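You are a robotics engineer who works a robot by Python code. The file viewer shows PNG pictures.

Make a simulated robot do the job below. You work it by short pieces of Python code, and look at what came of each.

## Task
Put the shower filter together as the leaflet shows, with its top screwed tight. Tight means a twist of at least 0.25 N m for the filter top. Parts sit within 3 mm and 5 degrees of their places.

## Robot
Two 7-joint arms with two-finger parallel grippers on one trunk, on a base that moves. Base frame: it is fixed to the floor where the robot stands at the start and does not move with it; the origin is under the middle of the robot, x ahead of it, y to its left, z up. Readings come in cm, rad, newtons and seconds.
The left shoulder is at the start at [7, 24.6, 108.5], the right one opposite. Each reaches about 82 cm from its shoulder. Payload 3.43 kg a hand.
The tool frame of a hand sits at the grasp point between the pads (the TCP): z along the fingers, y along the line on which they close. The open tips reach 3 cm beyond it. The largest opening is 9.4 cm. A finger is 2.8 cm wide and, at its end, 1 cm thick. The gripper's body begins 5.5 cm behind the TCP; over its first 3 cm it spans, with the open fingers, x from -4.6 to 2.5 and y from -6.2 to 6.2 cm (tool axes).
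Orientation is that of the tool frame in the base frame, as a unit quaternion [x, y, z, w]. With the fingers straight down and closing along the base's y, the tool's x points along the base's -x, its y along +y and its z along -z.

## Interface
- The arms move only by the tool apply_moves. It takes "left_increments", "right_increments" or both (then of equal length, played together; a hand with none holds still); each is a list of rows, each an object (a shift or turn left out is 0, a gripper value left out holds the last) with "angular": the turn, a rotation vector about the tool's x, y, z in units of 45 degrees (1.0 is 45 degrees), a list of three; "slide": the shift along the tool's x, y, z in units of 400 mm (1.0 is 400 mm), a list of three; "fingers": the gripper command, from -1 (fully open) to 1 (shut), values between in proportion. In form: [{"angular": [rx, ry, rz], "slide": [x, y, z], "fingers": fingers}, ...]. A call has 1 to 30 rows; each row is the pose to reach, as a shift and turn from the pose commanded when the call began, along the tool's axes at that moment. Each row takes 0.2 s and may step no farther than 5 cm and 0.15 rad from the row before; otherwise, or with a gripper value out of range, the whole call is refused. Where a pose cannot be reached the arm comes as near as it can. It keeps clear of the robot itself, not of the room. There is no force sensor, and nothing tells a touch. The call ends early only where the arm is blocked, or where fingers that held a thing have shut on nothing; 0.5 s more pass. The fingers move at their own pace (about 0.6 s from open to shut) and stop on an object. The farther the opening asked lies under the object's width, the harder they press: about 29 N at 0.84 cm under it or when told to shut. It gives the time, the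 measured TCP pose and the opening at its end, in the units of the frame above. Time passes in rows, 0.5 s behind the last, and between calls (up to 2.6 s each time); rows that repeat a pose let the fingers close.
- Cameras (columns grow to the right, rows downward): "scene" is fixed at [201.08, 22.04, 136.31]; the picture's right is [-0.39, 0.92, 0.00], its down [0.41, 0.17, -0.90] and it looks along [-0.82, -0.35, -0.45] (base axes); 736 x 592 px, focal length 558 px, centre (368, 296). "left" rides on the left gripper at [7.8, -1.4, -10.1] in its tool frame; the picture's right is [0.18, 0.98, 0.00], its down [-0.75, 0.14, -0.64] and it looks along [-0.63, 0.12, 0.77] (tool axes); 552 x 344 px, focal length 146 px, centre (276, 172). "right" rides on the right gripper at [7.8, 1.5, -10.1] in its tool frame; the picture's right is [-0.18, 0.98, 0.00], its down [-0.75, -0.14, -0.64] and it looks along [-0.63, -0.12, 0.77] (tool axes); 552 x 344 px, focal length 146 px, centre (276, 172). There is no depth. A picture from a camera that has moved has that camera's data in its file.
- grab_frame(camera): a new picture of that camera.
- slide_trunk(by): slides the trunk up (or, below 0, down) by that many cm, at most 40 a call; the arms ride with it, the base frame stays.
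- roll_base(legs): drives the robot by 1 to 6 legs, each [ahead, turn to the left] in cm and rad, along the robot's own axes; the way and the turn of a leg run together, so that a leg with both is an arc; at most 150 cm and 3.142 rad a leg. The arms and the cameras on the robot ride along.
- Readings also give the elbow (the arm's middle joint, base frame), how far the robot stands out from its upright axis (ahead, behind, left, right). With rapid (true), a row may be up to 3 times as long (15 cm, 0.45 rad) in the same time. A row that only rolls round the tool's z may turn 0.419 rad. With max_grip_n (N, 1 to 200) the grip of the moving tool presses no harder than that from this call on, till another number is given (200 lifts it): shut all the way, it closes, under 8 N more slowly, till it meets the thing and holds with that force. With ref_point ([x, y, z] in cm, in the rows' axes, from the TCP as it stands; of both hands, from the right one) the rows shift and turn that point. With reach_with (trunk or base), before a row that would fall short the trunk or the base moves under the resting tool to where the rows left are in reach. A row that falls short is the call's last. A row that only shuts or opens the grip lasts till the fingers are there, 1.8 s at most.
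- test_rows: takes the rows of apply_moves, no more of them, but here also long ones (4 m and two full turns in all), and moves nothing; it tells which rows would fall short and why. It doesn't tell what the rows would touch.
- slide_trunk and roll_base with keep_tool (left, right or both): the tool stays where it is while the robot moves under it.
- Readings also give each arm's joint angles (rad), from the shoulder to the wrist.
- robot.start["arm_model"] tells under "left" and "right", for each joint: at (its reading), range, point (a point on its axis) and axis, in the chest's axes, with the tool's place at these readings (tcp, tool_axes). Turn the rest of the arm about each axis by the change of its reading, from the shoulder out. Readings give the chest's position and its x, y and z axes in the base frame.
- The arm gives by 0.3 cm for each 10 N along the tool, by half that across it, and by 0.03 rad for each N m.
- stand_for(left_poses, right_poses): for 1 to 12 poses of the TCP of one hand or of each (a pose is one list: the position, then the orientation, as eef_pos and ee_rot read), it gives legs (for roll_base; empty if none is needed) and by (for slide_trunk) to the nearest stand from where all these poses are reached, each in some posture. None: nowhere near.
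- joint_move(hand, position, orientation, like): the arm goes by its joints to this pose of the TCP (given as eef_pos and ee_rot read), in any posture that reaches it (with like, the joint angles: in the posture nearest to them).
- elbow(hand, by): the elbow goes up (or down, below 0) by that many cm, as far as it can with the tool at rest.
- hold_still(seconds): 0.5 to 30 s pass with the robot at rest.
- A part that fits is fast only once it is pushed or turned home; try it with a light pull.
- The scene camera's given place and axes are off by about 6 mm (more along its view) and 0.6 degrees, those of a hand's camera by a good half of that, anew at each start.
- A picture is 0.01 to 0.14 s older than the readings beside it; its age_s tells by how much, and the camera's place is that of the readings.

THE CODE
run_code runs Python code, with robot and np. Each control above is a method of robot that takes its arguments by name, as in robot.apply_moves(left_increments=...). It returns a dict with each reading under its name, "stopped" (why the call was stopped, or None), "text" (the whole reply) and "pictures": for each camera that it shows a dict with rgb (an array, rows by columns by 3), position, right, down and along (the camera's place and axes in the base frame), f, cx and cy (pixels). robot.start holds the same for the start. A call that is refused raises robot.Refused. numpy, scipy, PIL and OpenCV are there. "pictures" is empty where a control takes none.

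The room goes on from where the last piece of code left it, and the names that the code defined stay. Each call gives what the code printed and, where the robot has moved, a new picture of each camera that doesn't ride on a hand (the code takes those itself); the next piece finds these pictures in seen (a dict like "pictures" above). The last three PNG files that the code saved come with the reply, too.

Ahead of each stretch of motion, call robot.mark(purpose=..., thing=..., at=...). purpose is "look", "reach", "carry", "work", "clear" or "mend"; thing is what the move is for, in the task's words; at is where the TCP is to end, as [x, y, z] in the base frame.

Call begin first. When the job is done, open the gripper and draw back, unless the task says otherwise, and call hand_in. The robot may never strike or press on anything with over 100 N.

Request:
begin()

```text
The code runs in /workdir/runs/start0.
time_s: 0.0
left_eef_pos: [53.81, 18.23, 115.83]
left_ee_rot: [0.0, 1.0, 0.0, 0.0]
left_grip_width: 9.35
left_joint angles: [2.735, 0.063, 0.271, 1.253, 0.414, -1.826, 0.812]
left_elbow: [21.19, 25.75, 133.8]
right_eef_pos: [45.01, -26.03, 105.3]
right_ee_rot: [0.0, 1.0, 0.0, 0.0]
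right_grip_width: 9.4
right_joint angles: [2.96, -0.328, -0.244, 1.906, 0.782, -1.37, 0.028]
right_elbow: [14.86, -15.99, 135.13]
trunk travel left (down, up): [-66.5, 17.5]
robot x, y, heading: [-0.09, -0.52, 0.003]
stands out: [59.8, 27.2, 31.7, 32.3]
chest position: [-0.11, -0.02, 108.38]
chest axes: [[1.0, 0.0, -0.0001], [0.0, 1.0, 0.0], [0.0001, 0.0, 1.0]]
at 0 s; pictures: scene
```

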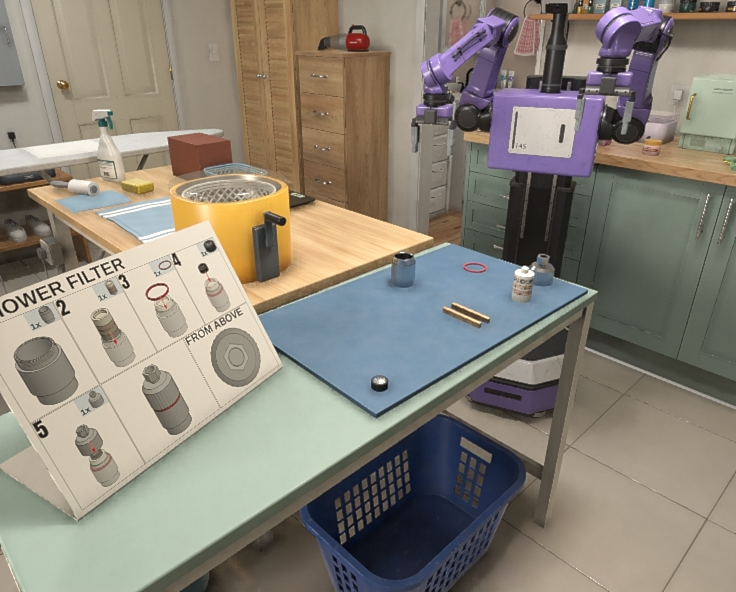

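```python
from PIL import Image
import cv2
print(robot.start.keys())
print(robot.start['arm_model'])
P={}
for c in ['scene','left','right']:
    r=robot.grab_frame(camera=c)
    P[c]=r['pictures'][c]
    print(c,{k:v for k,v in P[c].items() if k!='rgb'})
def save(img,name,box=None,s=1):
    im=Image.fromarray(img)
    if box: im=im.crop(box)
    im=im.resize((int(im.width*s),int(im.height*s)),Image.LANCZOS)
    im.save(name)
save(P['scene']['rgb'],'a.png',(0,210,300,530),4)
save(P['left']['rgb'],'b.png',None,2.5)
save(P['right']['rgb'],'c.png',None,2.5)
```

```text
dict_keys(['stopped', 'text', 'time_s', 'left_eef_pos', 'left_ee_rot', 'left_grip_width', 'left_joint angles', 'left_elbow', 'right_eef_pos', 'right_ee_rot', 'right_grip_width', 'right_joint angles', 'right_elbow', 'trunk travel left (down, up)', 'robot x, y, heading', 'stands out', 'chest position', 'chest axes', 'pictures', 'arm_model'])
{'left': {'at': [2.73545, 0.06213, 0.27088, 1.25297, 0.41294, -1.82631, 0.81158], 'range': [[-1.15192, 2.96706], [-0.40143, 2.56563], [-2.56563, 2.56563], [0.03491, 2.51327], [-2.86234, 2.86234], [-2.86234, 2.86234], [-3.00197, 3.00197]], 'point': [[6.99, 17.71, 0.01], [6.99, 24.63, 0.01], [10.41, 25.17, 7.97], [21.04, 25.63, 25.47], [31.71, 23.55, 27.75], [53.78, 18.22, 26.37], [53.78, 18.22, 20.87]], 'axis': [[0.0, -1.0, 0.0], [-0.9187, 0.0, 0.3949], [-0.3942, -0.0621, -0.9169], [0.2222, 0.9617, -0.1607], [-0.9703, 0.2343, 0.0605], [-0.6283, -0.596, 0.5], [-0.0002, 0.0, 1.0]], 'slides': [False, False, False, False, False, False, False], 'tcp': [53.78, 18.22, 7.37], 'tool_axes': [[-1.0, 0.0001, -0.0002], [0.0001, 1.0, 0.0], [0.0002, 0.0, -1.0]]}, 'right': {'at': [2.96008, -0.32865, -0.24417, 1.90642, 0.78156, -1.37008, 0.02862], 'range': [[-1.15192, 2.96706], [-0.40143, 2.56563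], [-2.56563, 2.56563], [0.03491, 2.51327], [-2.86234, 2.86234], [-2.86234, 2.86234], [-3.00197, 3.00197]], 'point': [[6.99, -17.71, 0.01], [6.99, -24.63, 0.01], [8.47, -21.83, 8.09], [14.8, -15.96, 26.67], [25.41, -18.73, 24.91], [44.93, -26.07, 15.82], [44.93, -26.07, 10.32]], 'axis': [[0.0, -1.0, 0.0], [0.9836, 0.0, -0.1804], [0.1707, 0.3228, 0.931], [0.1813, 0.9184, -0.3517], [0.8582, -0.3224, -0.3994], [0.0249, -0.8657, -0.5], [0.0003, -0.0002, -1.0]], 'slides': [False, False, False, False, False, False, False], 'tcp': [44.94, -26.07, -3.18], 'tool_axes': [[-1.0, 0.0, -0.0003], [0.0, 1.0, -0.0002], [0.0003, -0.0002, -1.0]]}}
scene {'position': array([201.08,  22.04, 136.31]), 'right': array([-0.3915,  0.9202,  0.    ]), 'down': array([ 0.4098,  0.1744, -0.8954]), 'along': array([-0.8239, -0.3506, -0.4453]), 'f': 557.8, 'cx': 368.0, 'cy': 296.0, 'age_s': 0.075}
left {'position': array([ 46.05,  16.87, 125.93]), 'right': array([-1.843e-01,  9.828e-01,  7.000e-04]), 'down': array([0.7543, 0.141 , 0.6413]), 'along': array([ 0.6303,  0.1188, -0.7672]), 'f': 146.3, 'cx': 276.0, 'cy': 172.0, 'age_s': 0.071}
right {'position': array([ 37.14, -24.51, 115.37]), 'right': array([ 0.1848,  0.9828, -0.    ]), 'down': array([ 0.7534, -0.1417,  0.6421]), 'along': array([ 0.631 , -0.1187, -0.7666]), 'f': 146.3, 'cx': 276.0, 'cy': 172.0, 'age_s': 0.081}
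at 0 s; pictures: a.png, b.png, c.png
```

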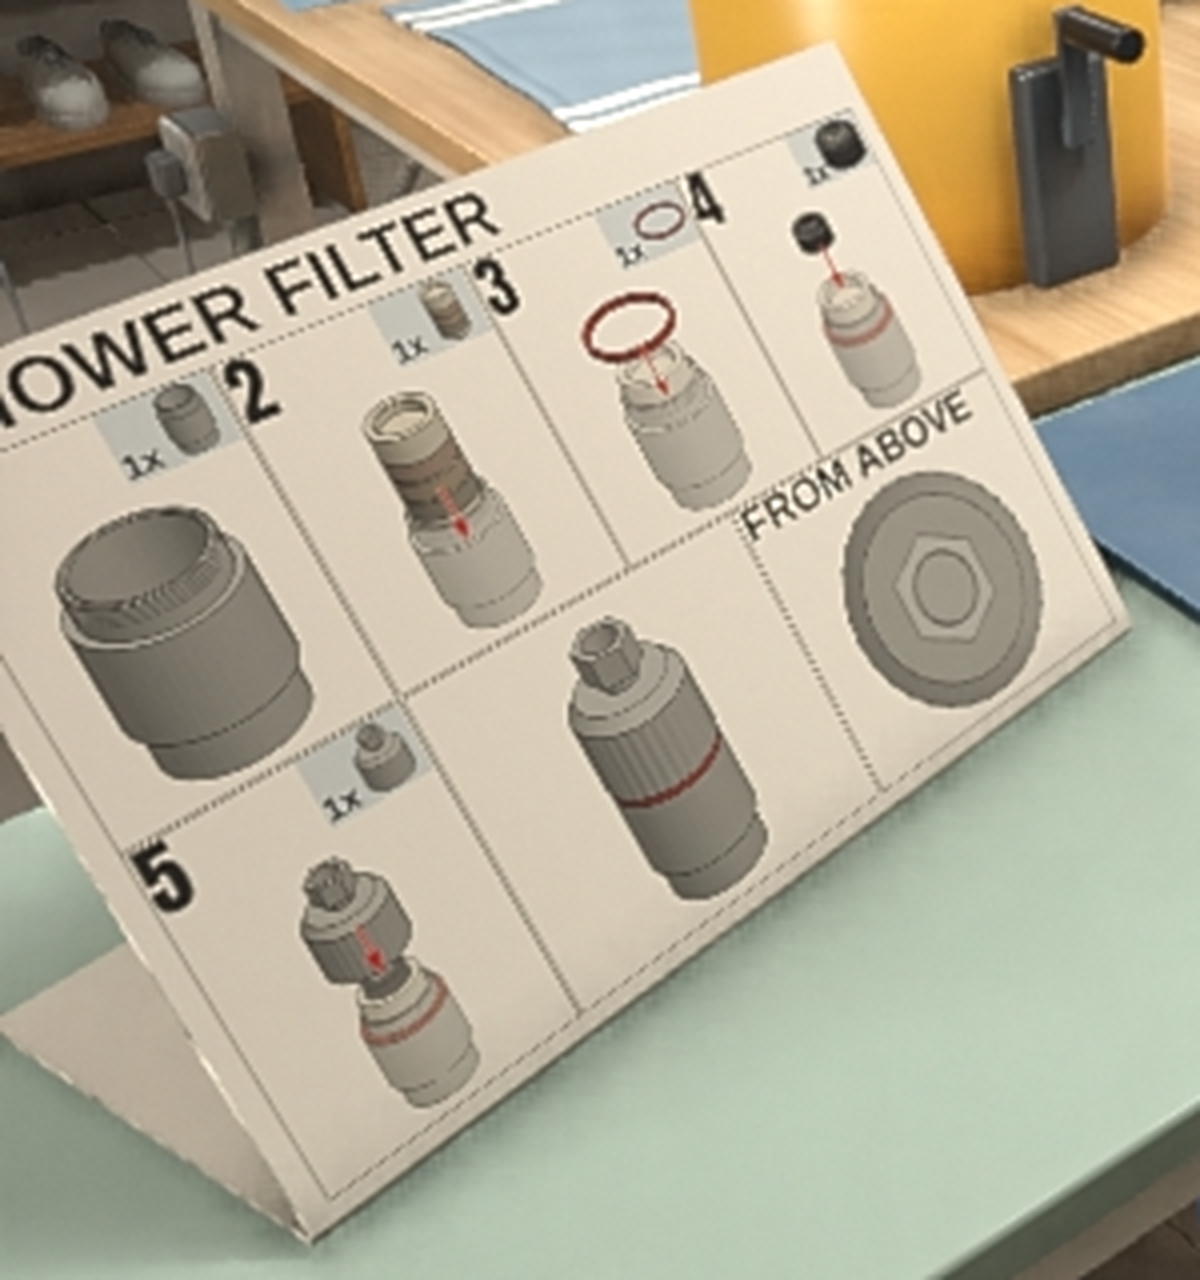

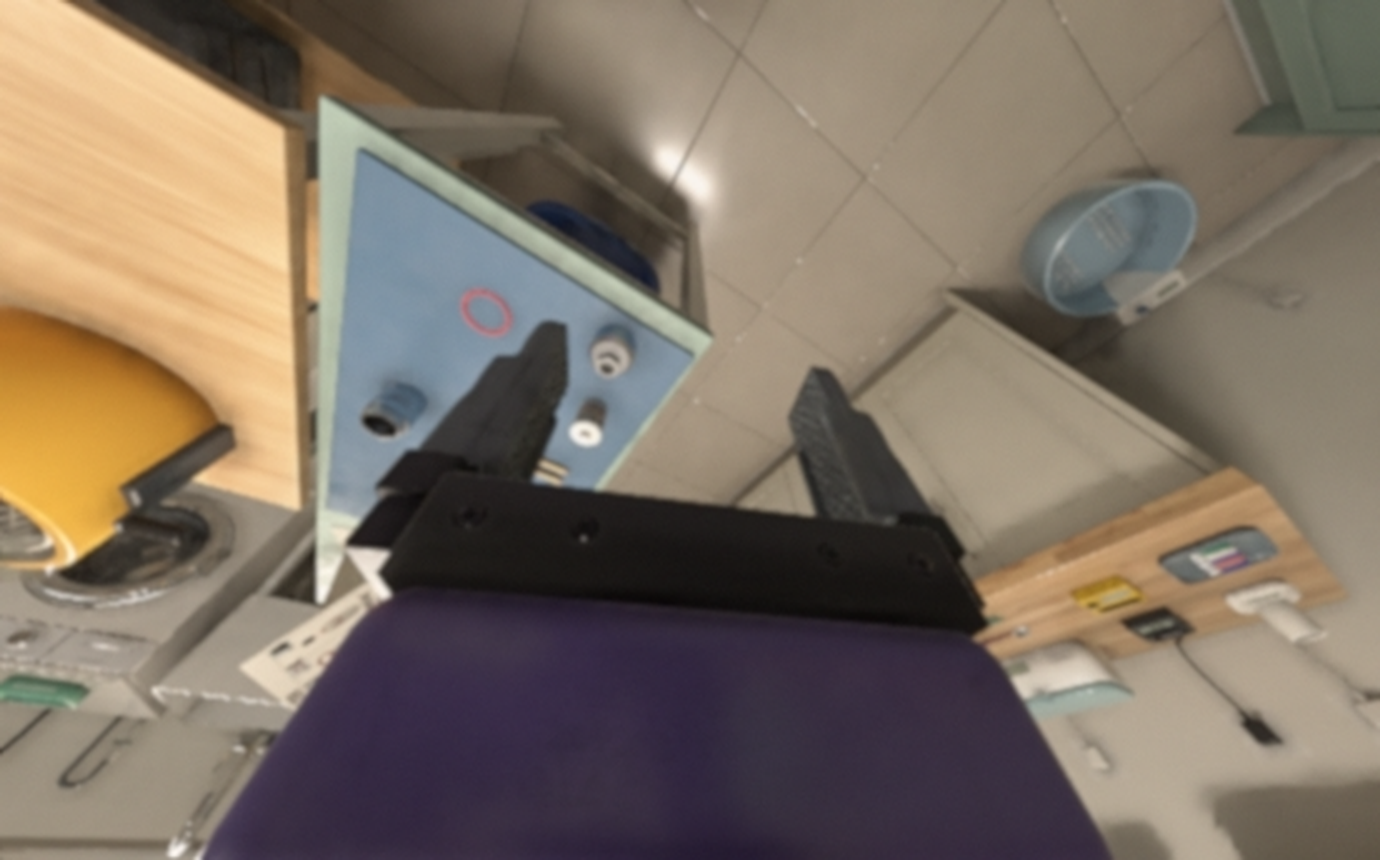

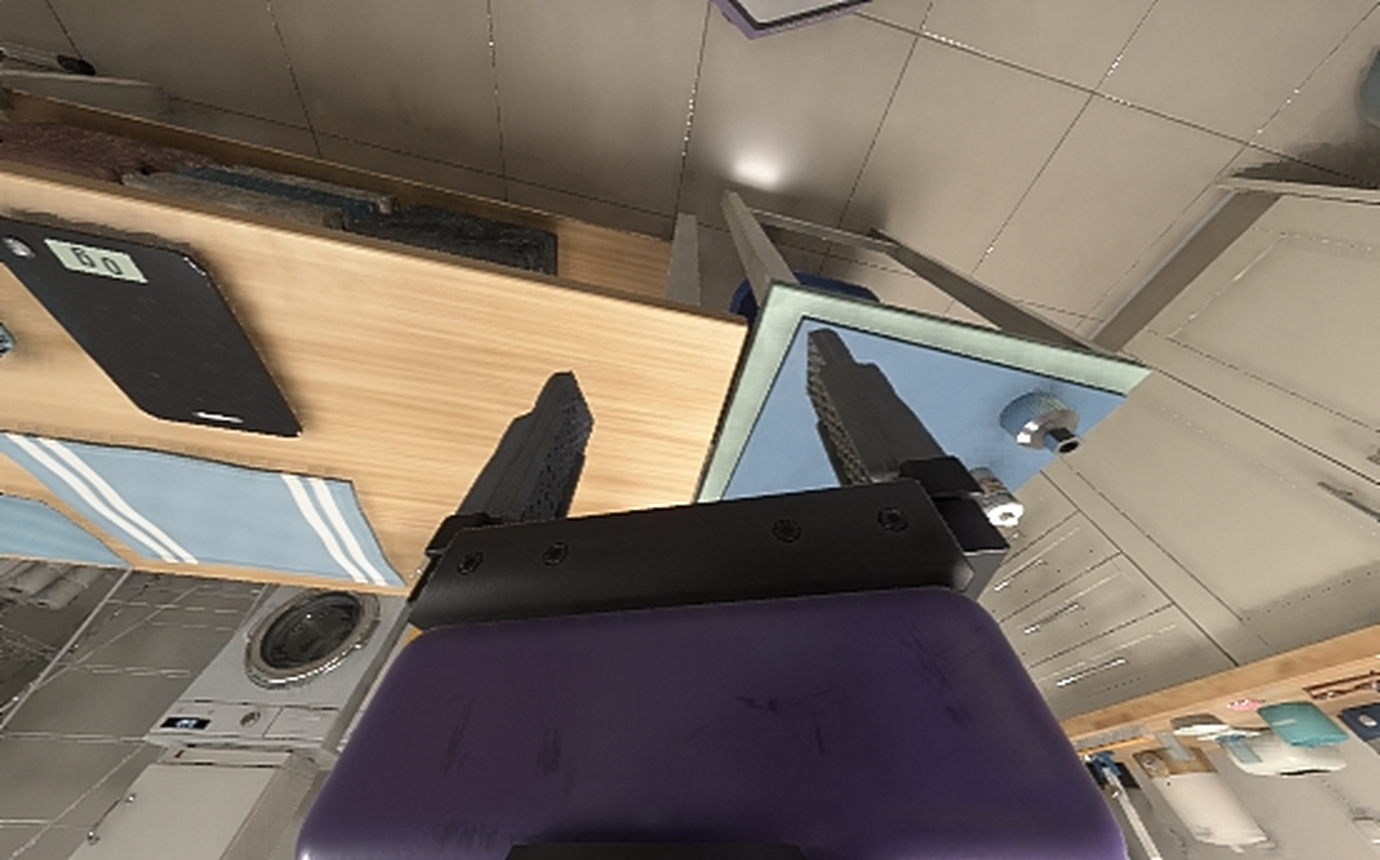

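```python
def grab(c,n=1):
    ims=[]
    for i in range(n):
        p=robot.grab_frame(camera=c)['pictures'][c]; ims.append(p['rgb'].astype(float))
    p=dict(p); p['rgb']=np.clip(np.mean(ims,0)+.5,0,255).astype(np.uint8); p['sd']=np.std(ims,0).mean()
    return p
S0=grab('scene',8); print(S0['sd'])
save(S0['rgb'],'a.png',(360,230,600,340),6)
save(S0['rgb'],'b.png',(340,345,420,425),10)
src=np.float32([[-32,334],[208,221],[283,367],[78,520]])
H=cv2.getPerspectiveTransform(src,np.float32([[0,0],[1500,0],[1500,1050],[0,1050]]))
Image.fromarray(cv2.warpPerspective(S0['rgb'],H,(1500,1050),flags=cv2.INTER_LANCZOS4)).save('c.png')
```

```text
0.716727201999122
at 0 s; pictures: a.png, b.png, c.png
```

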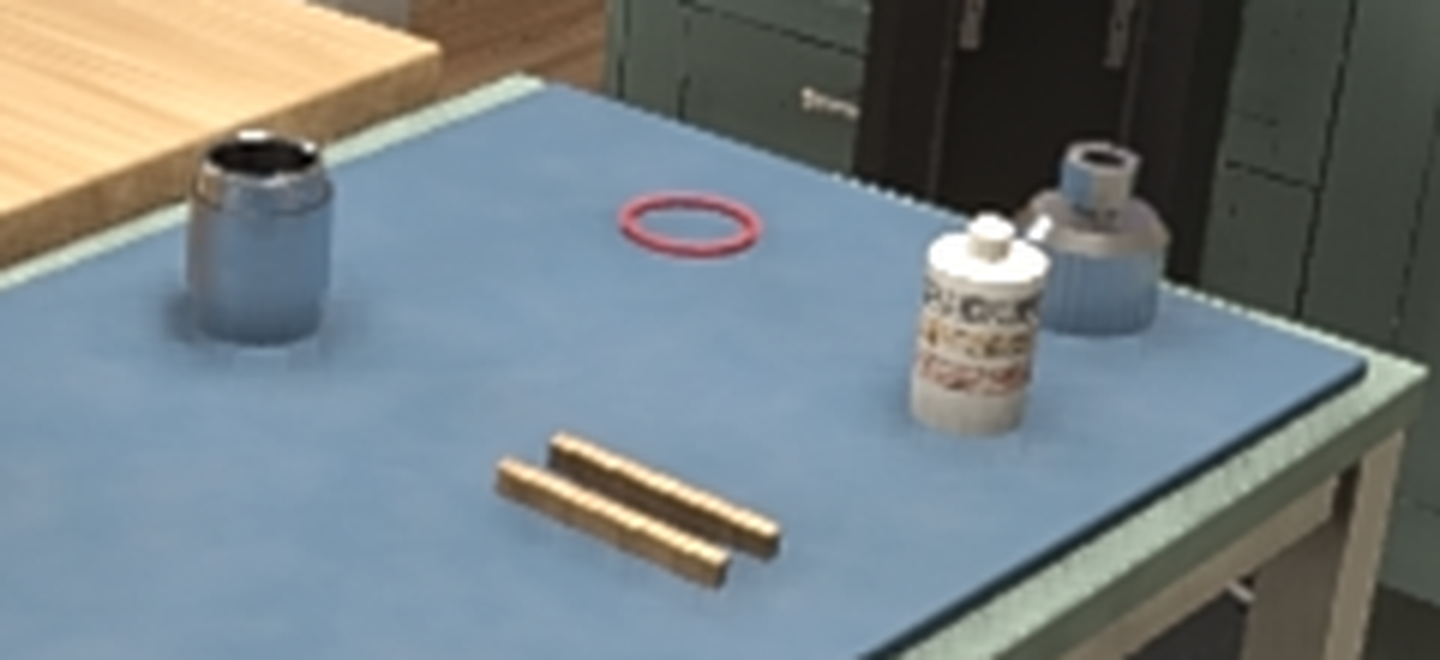

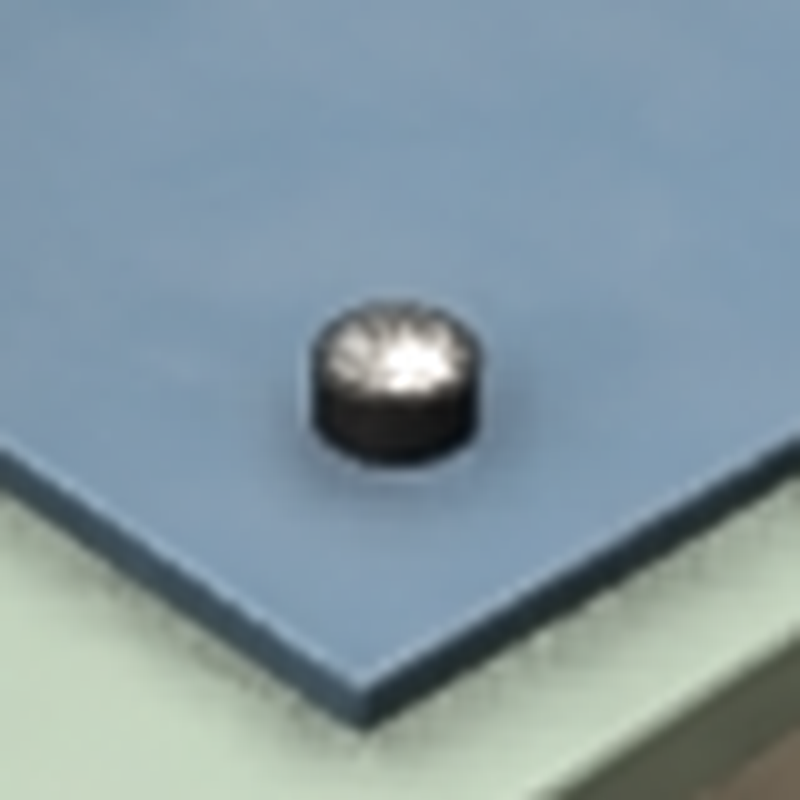

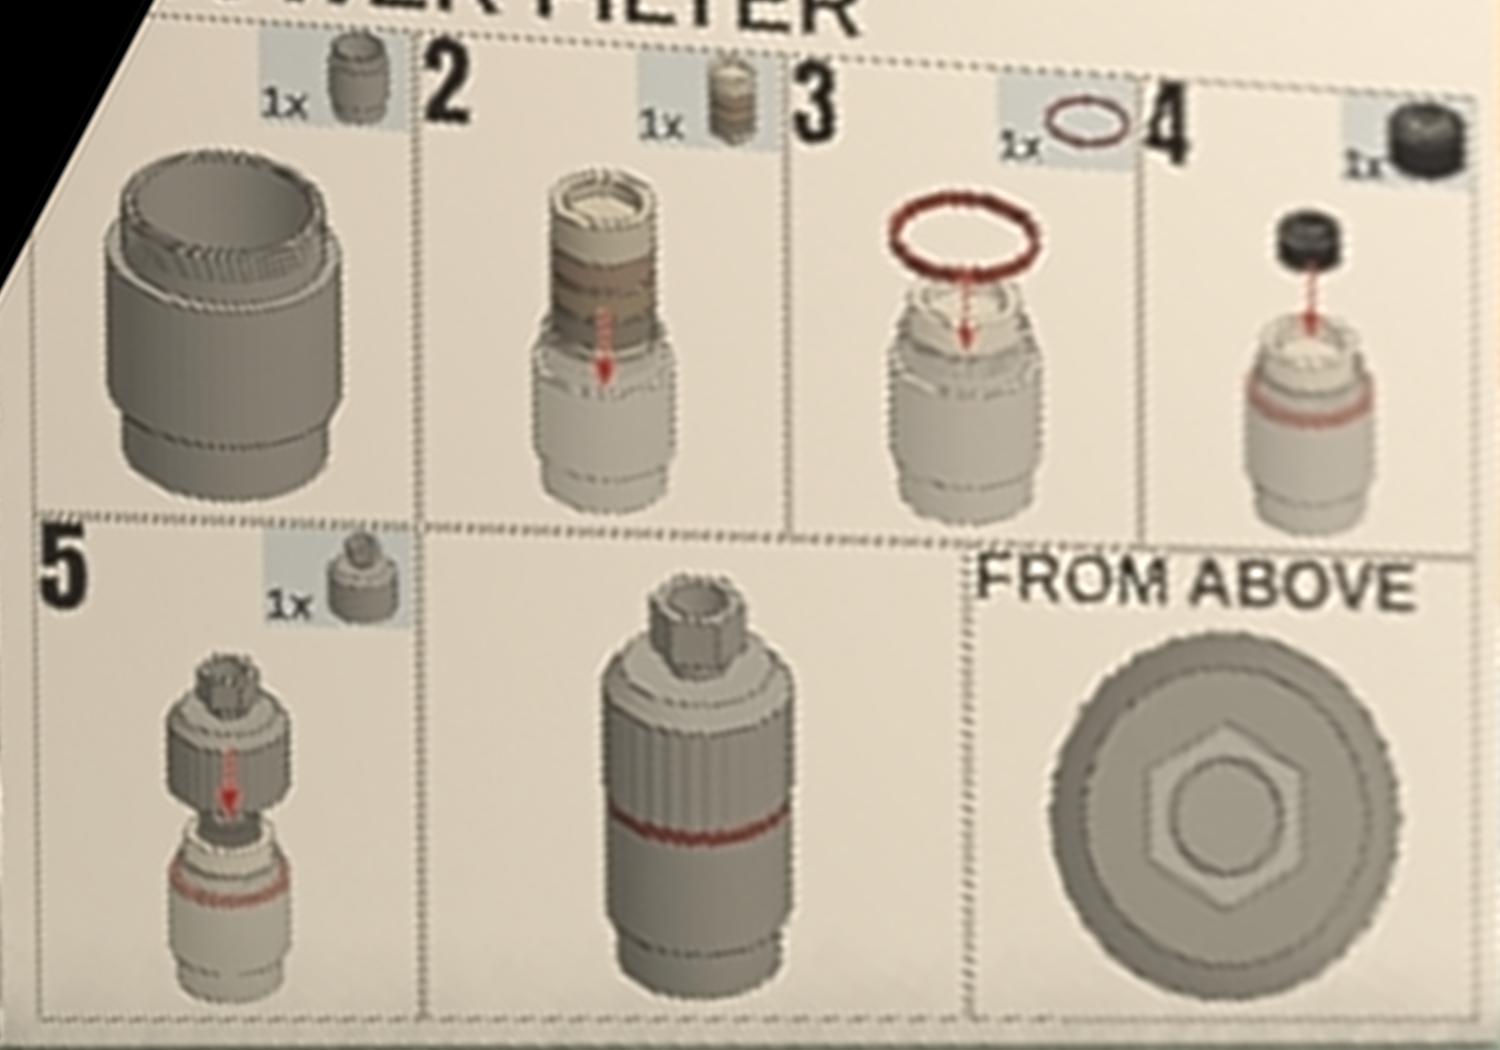

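```python
from scipy.spatial.transform import Rotation as Rot
from scipy.optimize import least_squares
np.set_printoptions(precision=3,suppress=True,linewidth=160)
L0=grab('left',8); R0=grab('right',8)
def ray(p,u,v):
    d=np.array(p['along'])+np.array(p['right'])*(u-p['cx'])/p['f']+np.array(p['down'])*(v-p['cy'])/p['f']
    return np.array(p['position']),d/np.linalg.norm(d)
def proj(p,X):
    d=np.asarray(X)-p['position']; z=d@p['along']
    return np.stack([p['cx']+p['f']*(d@p['right'])/z,p['cy']+p['f']*(d@p['down'])/z],-1)
def onz(p,u,v,z):
    o,d=ray(p,u,v); return o+d*(z-o[2])/d[2]
def tri(obs):
    A=np.zeros((3,3));b=np.zeros(3)
    for p,u,v in obs:
        o,d=ray(p,u,v);M=np.eye(3)-np.outer(d,d);A+=M;b+=M@o
    X=np.linalg.solve(A,b)
    return X,[proj(p,X)-[u,v] for p,u,v in obs]
sc=lambda x,y:(S0,360+x/6,230+y/6)
l=lambda x,y:(L0,x/2.5,y/2.5)
r_=lambda x,y:(R0,x/2.5,y/2.5)
print('ring',tri([sc(691,225),l(486,312)]))
print('matcornerR',tri([sc(555,82),l(360,148),r_(803,316)]))
print('matcornerL',tri([sc(1365,360),l(696,355),r_(1127,395)]))
print('tabL',tri([sc(1428,370),l(713,339),r_(1152,368)]))
print('tabR',tri([sc(522,72),l(322,96),r_(772,282)]))
print('top hex',tri([sc(1102,156),l(609,366),r_(1068,446)]))
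print('cart spig',tri([sc(992,224),l(586,433),r_(1009,517)]))
print('body top',tri([sc(263,155),l(378,422)]))
save(L0['rgb'],'a.png',(120,90,290,210),8)
save(R0['rgb'],'b.png',(370,140,470,230),10)
save(S0['rgb'],'c.png',(180,230,240,320),12)
```

```text
ring (array([69.252, -4.879, 79.421]), [array([-2.753, -1.765]), array([2.862, 0.015])])
matcornerR (array([ 54.079, -15.263,  78.844]), [array([-3.421, -1.05 ]), array([2.437, 0.549]), array([ 2.353, -1.11 ])])
matcornerL (array([71.277, 22.83 , 78.672]), [array([-2.236, -0.096]), array([0.85 , 1.116]), array([ 0.656, -1.119])])
tabL (array([68.778, 25.071, 77.523]), [array([-2.977, -0.038]), array([1.507, 0.847]), array([ 0.489, -0.632])])
tabR (array([ 50.492, -17.993,  77.752]), [array([-3.858, -1.243]), array([2.972, 0.274]), array([ 2.773, -1.014])])
top hex (array([71.172, 11.598, 85.562]), [array([-3.038, -0.248]), array([1.228, 1.262]), array([ 1.449, -1.346])])
cart spig (array([82.169,  8.869, 86.512]), [array([-3.383, -0.116]), array([0.716, 1.154]), array([ 1.59 , -1.298])])
body top (array([ 84.663, -18.772,  86.326]), [array([-2.056, -2.231]), array([ 2.594, -0.56 ])])
at 0 s; pictures: a.png, b.png, c.png
```

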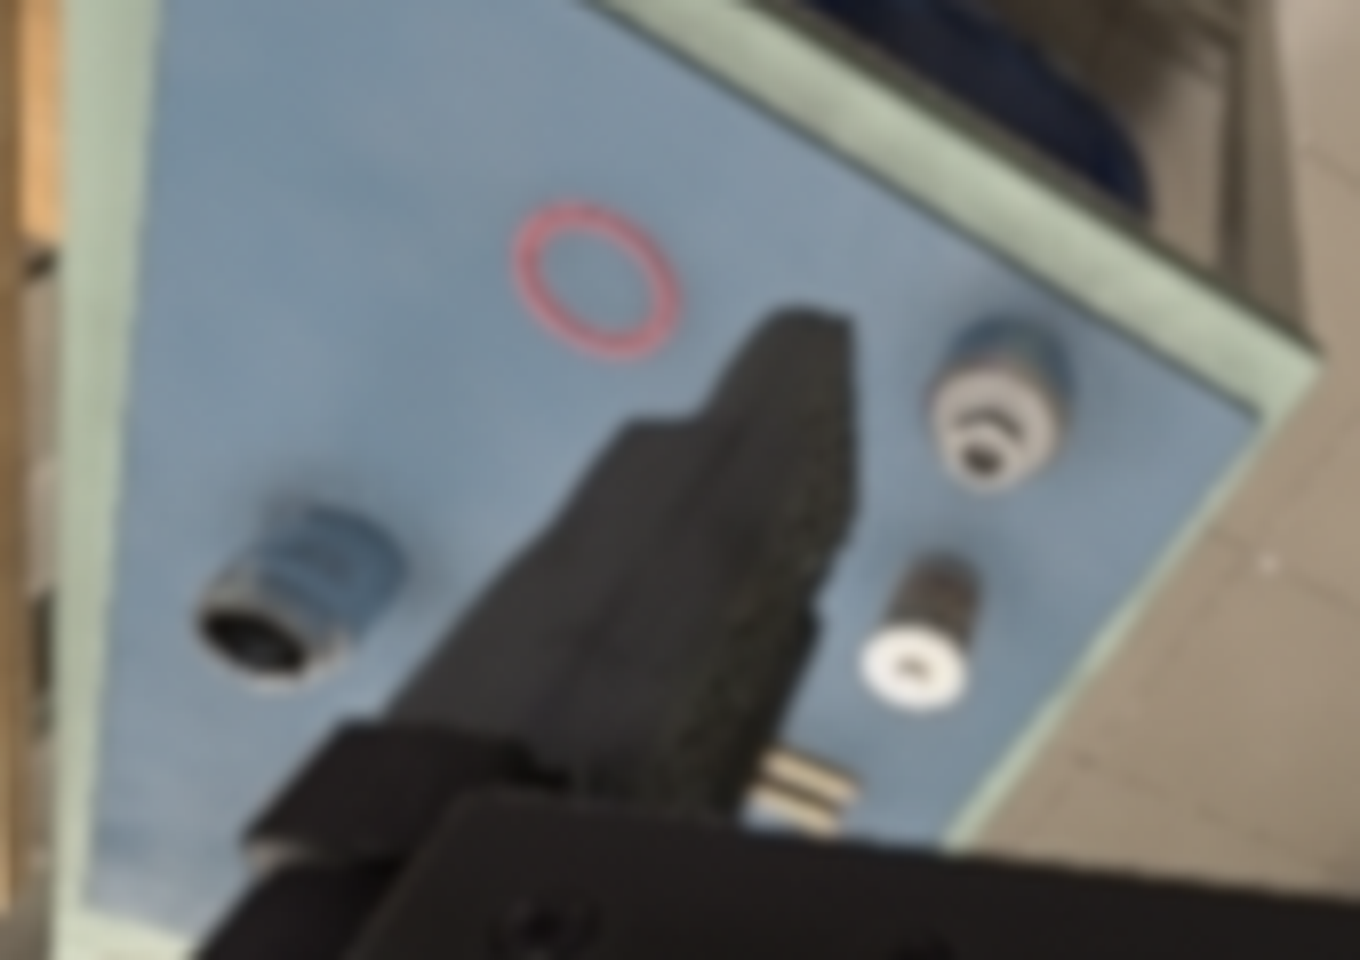

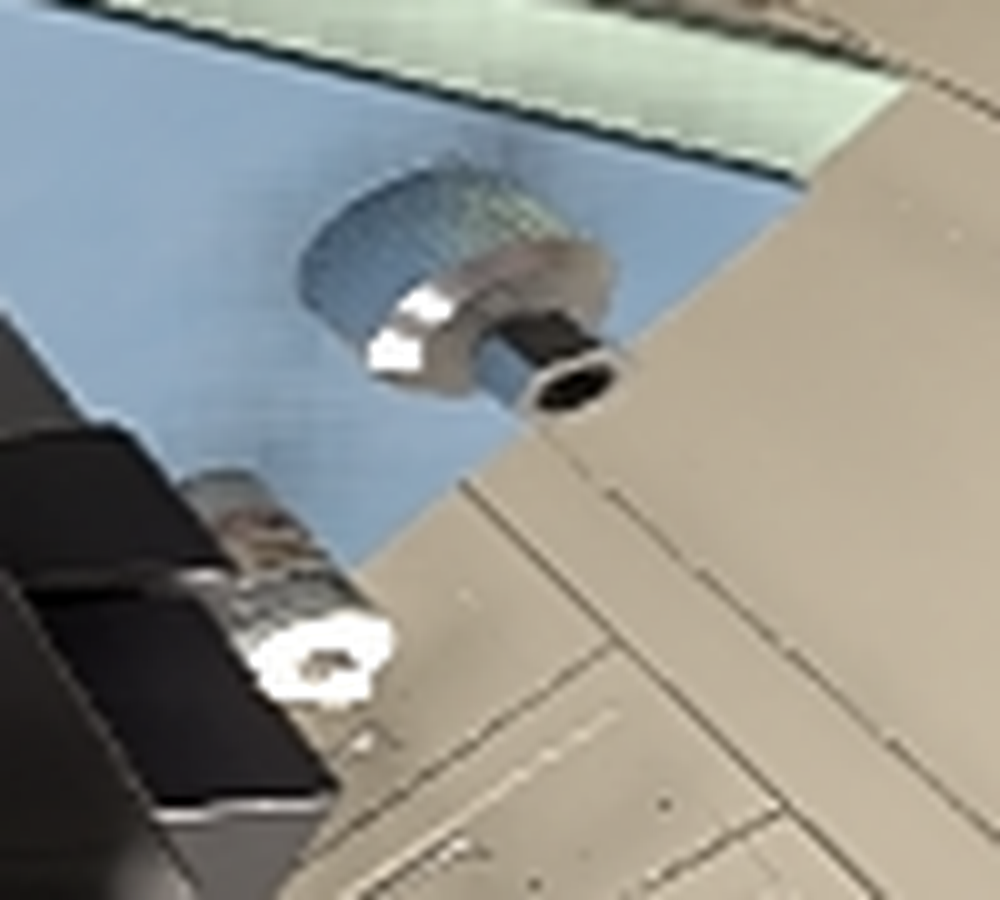

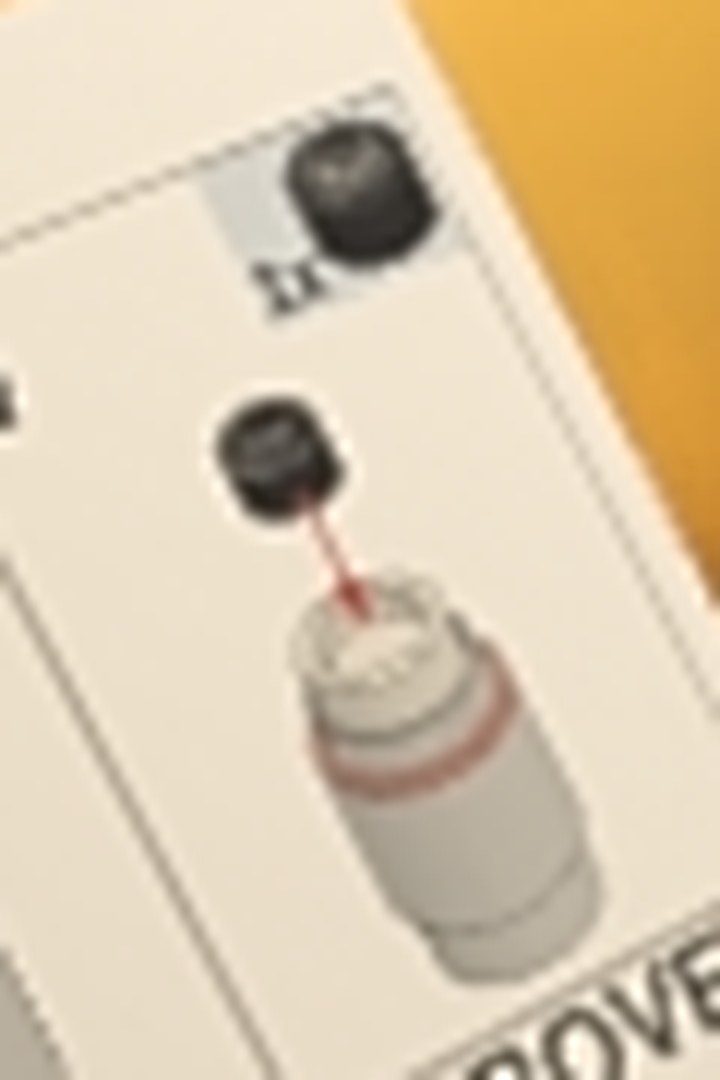

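```python
zm=78.7
pts=dict(mesh=(379.6,388.5),matfar=(376.3,413.5),matfarR=(257,316),body=(403,283.5),ring=(475,267.5),cart=(521.3,299),top=(542.5,282),rail1a=(444,312),rail1b=(480.5,327.5),rail2a=(452.5,307),rail2b=(489,323))
for k,v in pts.items(): print(k,onz(S0,*v,zm))
for k,v in dict(tl=(598,291.7),tr=(447,242),edge=(168,592),leafA=(78,520),leafB=(283,367),leafC=(0,466)).items(): print(k,onz(S0,*v,78))
print('wood corner',tri([sc(440,45),l(285,125),r_(747,321)]))
# top-down map
xs=np.arange(-40,200,0.2); ys=np.arange(-110,130,0.2)
X,Y=np.meshgrid(xs[::-1],ys[::-1],indexing='ij')
def topdown(p,z):
    W=np.stack([X,Y,np.full_like(X,z)],-1); uv=proj(p,W).astype(np.float32)
    uv[((W-p['position'])@p['along'])<1]=-100
    im=cv2.remap(p['rgb'],uv[...,0],uv[...,1],cv2.INTER_CUBIC)
    for x in range(-40,200,20):
        i=int((200-x)/.2); cv2.line(im,(0,i),(1200,i),(255,255,0),1); cv2.putText(im,str(x),(0,i),0,.5,(255,0,0))
    for y in range(-100,130,20):
        i=int((130-y)/.2); cv2.line(im,(i,0),(i,1200),(255,255,0),1); cv2.putText(im,str(y),(i,15),0,.5,(255,0,0))
    return im
save(topdown(S0,78.5),'a.png'); save(topdown(L0,0),'b.png'); save(topdown(S0,0),'c.png')
```

```text
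mesh [126.947  -7.313  78.7  ]
matfar [133.52   -5.239  78.7  ]
matfarR [112.832 -41.611  78.7  ]
body [ 84.887 -18.166  78.7  ]
ring [68.437 -4.345 78.7  ]
cart [82.141  9.655 78.7  ]
top [70.735 12.897 78.7  ]
rail1a [95.215 -4.897 78.7  ]
rail1b [98.874  4.013 78.7  ]
rail2a [92.18  -3.814 78.7  ]
rail2b [96.27   5.234 78.7  ]
tl [69.604 25.696 78.   ]
tr [ 51.65  -16.521  78.   ]
edge [171.555 -15.209  78.   ]
leafA [168.06  -32.945  78.   ]
leafB [126.838 -26.819  78.   ]
leafC [165.298 -51.399  78.   ]
wood corner (array([ 53.267, -21.143,  79.656]), [array([-2.958, -1.275]), array([2.581, 0.167]), array([ 1.966, -0.734])])
at 0 s; pictures: a.png, b.png, c.png
```

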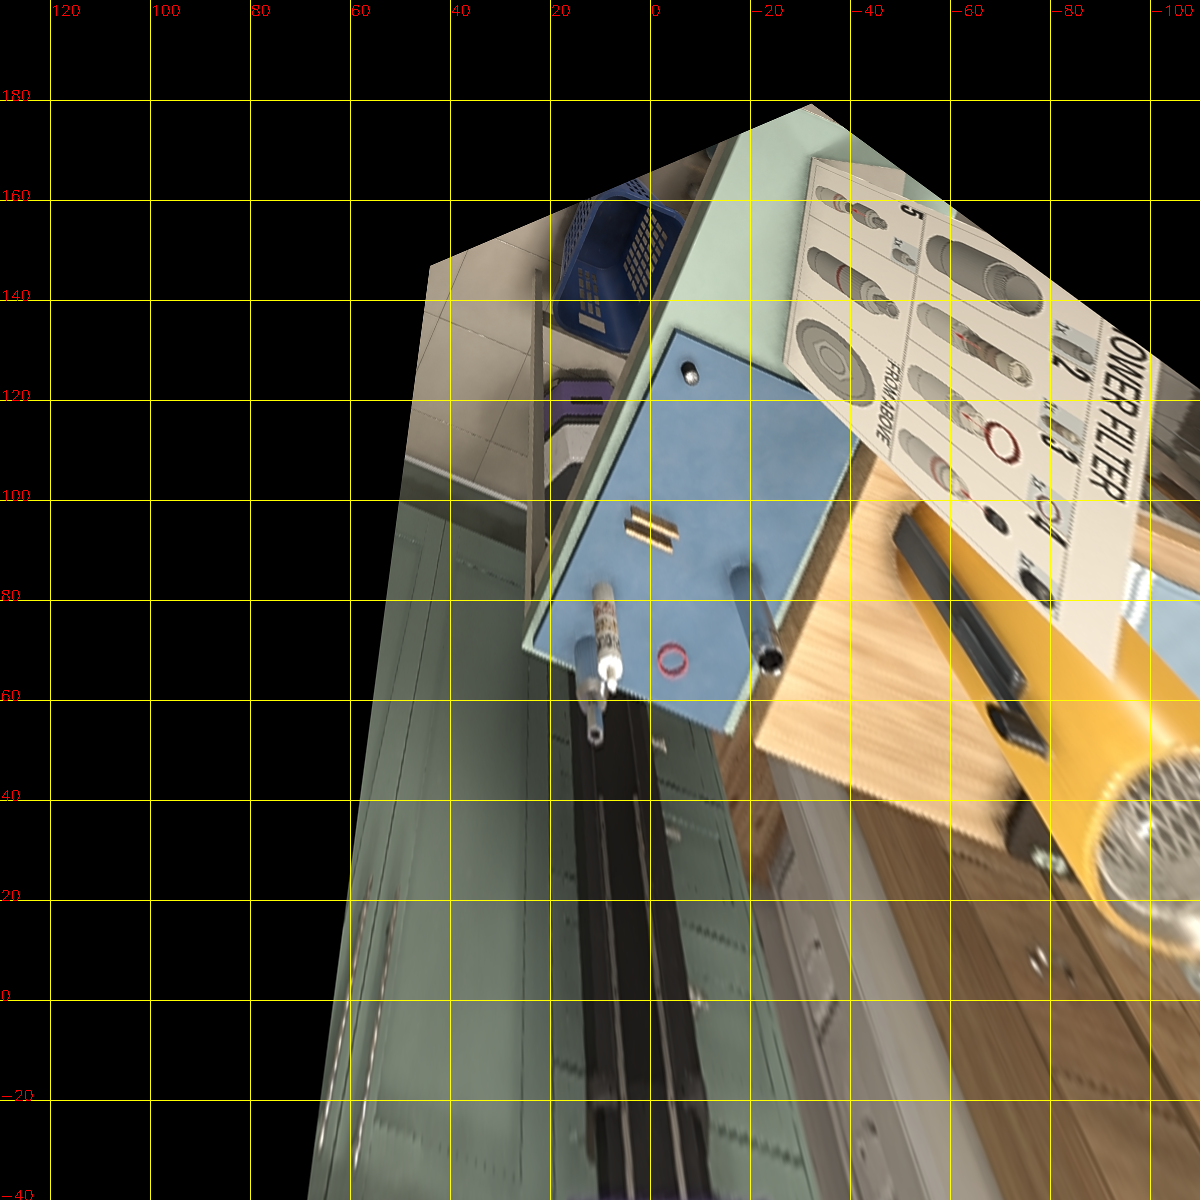

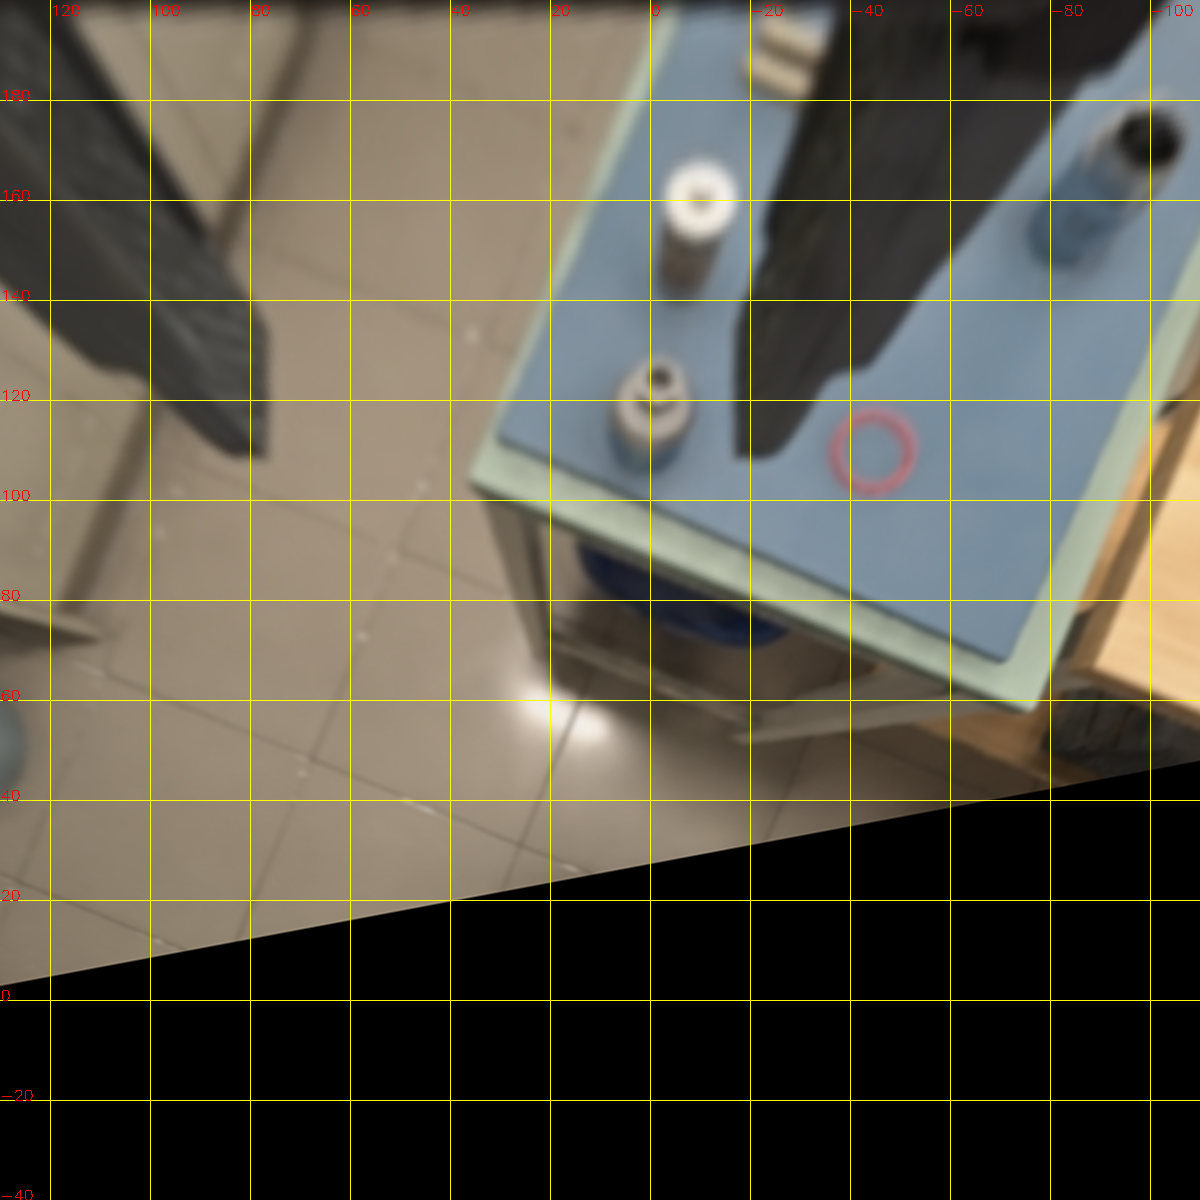

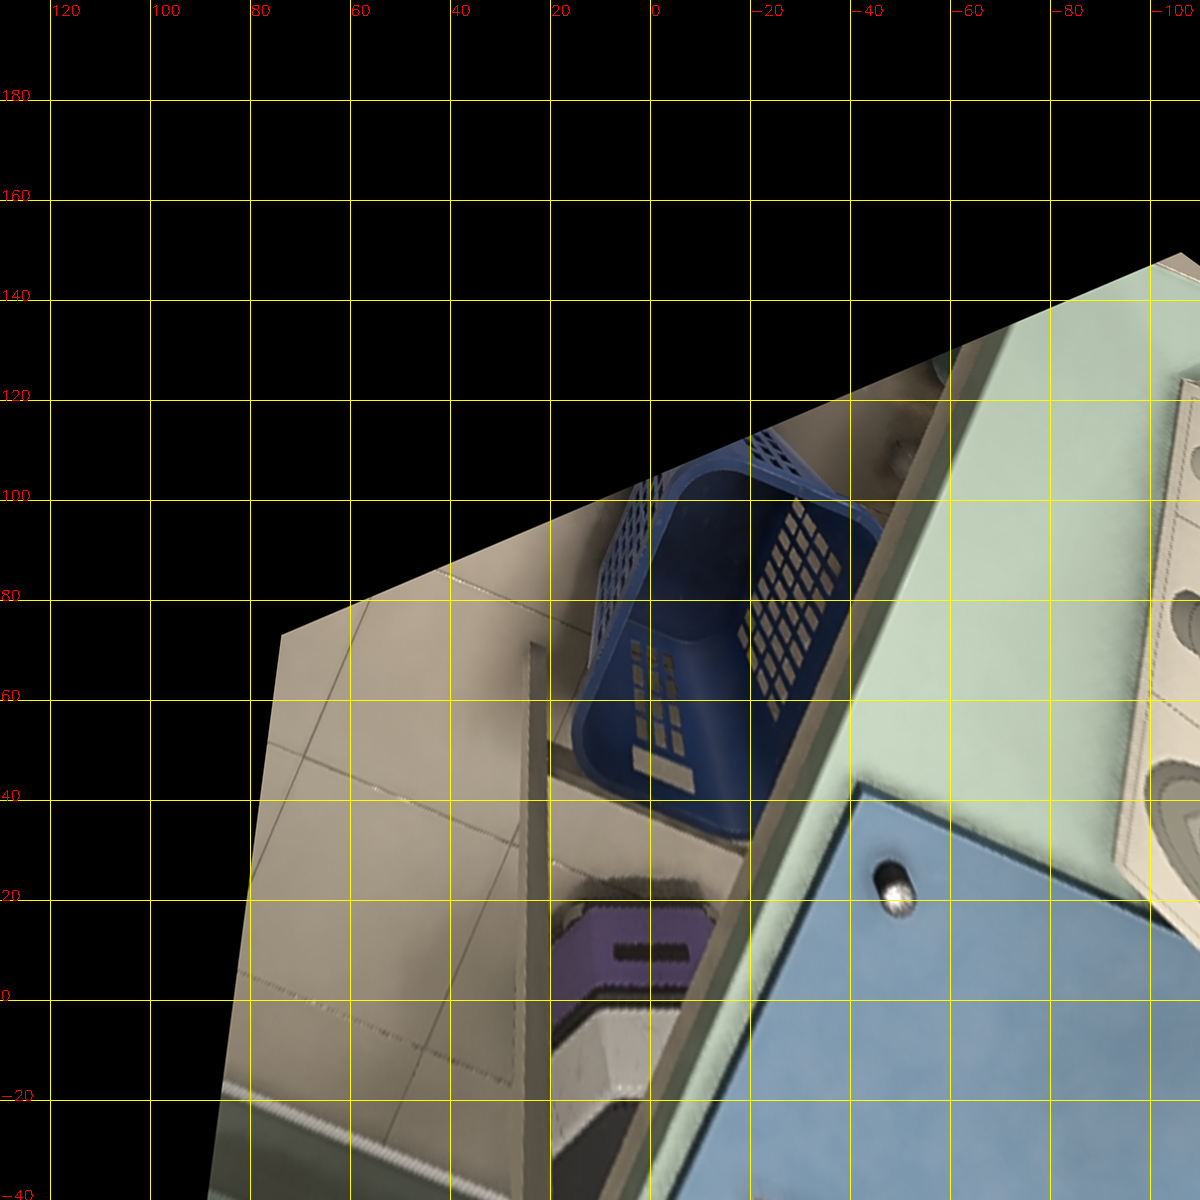

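```python
th=np.radians(-22.5); U=np.array([np.cos(th),np.sin(th),0]); V=np.array([np.sin(th),-np.cos(th),0]); O=np.array([69.2,25.3,0]); Z=np.array([0,0,1.])
def uv(X): X=np.asarray(X)-O; return np.array([X@U,X@V,X[2]])
def W(u,v,z): return O+u*U+v*V+z*Z
for z in (85,90,95): print('counter',z,uv(onz(*l(1228,468),z)),uv(onz(*l(975,585),z)),uv(onz(*r_(1380,625),z)),uv(onz(*r_(1060,725),z)))
print('cab foot',uv(onz(*l(945,292),0)),uv(onz(*r_(1222,180),0)))
for z in (22,26,30,34): print('basket',z,uv(onz(S0,525,475,z)),uv(onz(S0,420,590,z)),uv(onz(S0,445,415,z)),uv(onz(S0,301,515,z)),uv(onz(*l(657,285),z)),uv(onz(*l(600,226),z)),uv(onz(S0,490,438,z)))
print('basket foot',uv(onz(S0,490,547,0)),uv(onz(S0,452,590,0)),'leg',uv(onz(S0,541,525,0)))
print('base corner',tri([(S0,470,400),r_(750,37)]))
save(S0['rgb'],'a.png',(400,0,700,200),5)
save(S0['rgb'],'b.png',(280,320,620,592),4)
```

```text
counter 85 [-29.866 -78.51   85.   ] [ 13.563 -81.035  85.   ] [ 35.324 -89.323  85.   ] [114.702 -94.211  85.   ]
counter 90 [-28.436 -66.885  90.   ] [  9.687 -69.102  90.   ] [ 27.77  -65.021  90.   ] [ 94.08  -69.104  90.   ]
counter 95 [-27.006 -55.261  95.   ] [  5.812 -57.169  95.   ] [ 20.216 -40.719  95.   ] [ 73.457 -43.998  95.   ]
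cab foot [-28.98 -80.33   0.  ] [-28.087 -80.272  -0.   ]
basket 22 [ 9.525  5.601 22.   ] [57.139  3.183 22.   ] [ 4.701 37.819 22.   ] [63.006 38.399 22.   ] [15.542  5.525 22.   ] [10.725 24.848 22.   ] [ 3.599 21.324 22.   ]
basket 26 [13.498  3.744 26.   ] [59.447  1.411 26.   ] [ 8.844 34.835 26.   ] [65.109 35.395 26.   ] [14.245  5.953 26.   ] [ 9.613 24.532 26.   ] [ 7.78  18.917 26.   ]
basket 30 [17.472  1.888 30.   ] [61.755 -0.361 30.   ] [12.986 31.851 30.   ] [67.211 32.391 30.   ] [12.948  6.381 30.   ] [ 8.502 24.217 30.   ] [11.961 16.51  30.   ]
basket 34 [21.446  0.031 34.   ] [64.063 -2.133 34.   ] [17.129 28.867 34.   ] [69.314 29.386 34.   ] [11.651  6.809 34.   ] [ 7.39  23.901 34.   ] [16.142 14.103 34.   ]
basket foot [19.788  7.658  0.   ] [38.361  6.958  0.   ] leg [2.293 1.418 0.   ]
base corner (array([25.983, -9.898,  5.462]), [array([ 0.207, -0.032]), array([-0.161,  0.109])])
at 0 s; pictures: a.png, b.png
```

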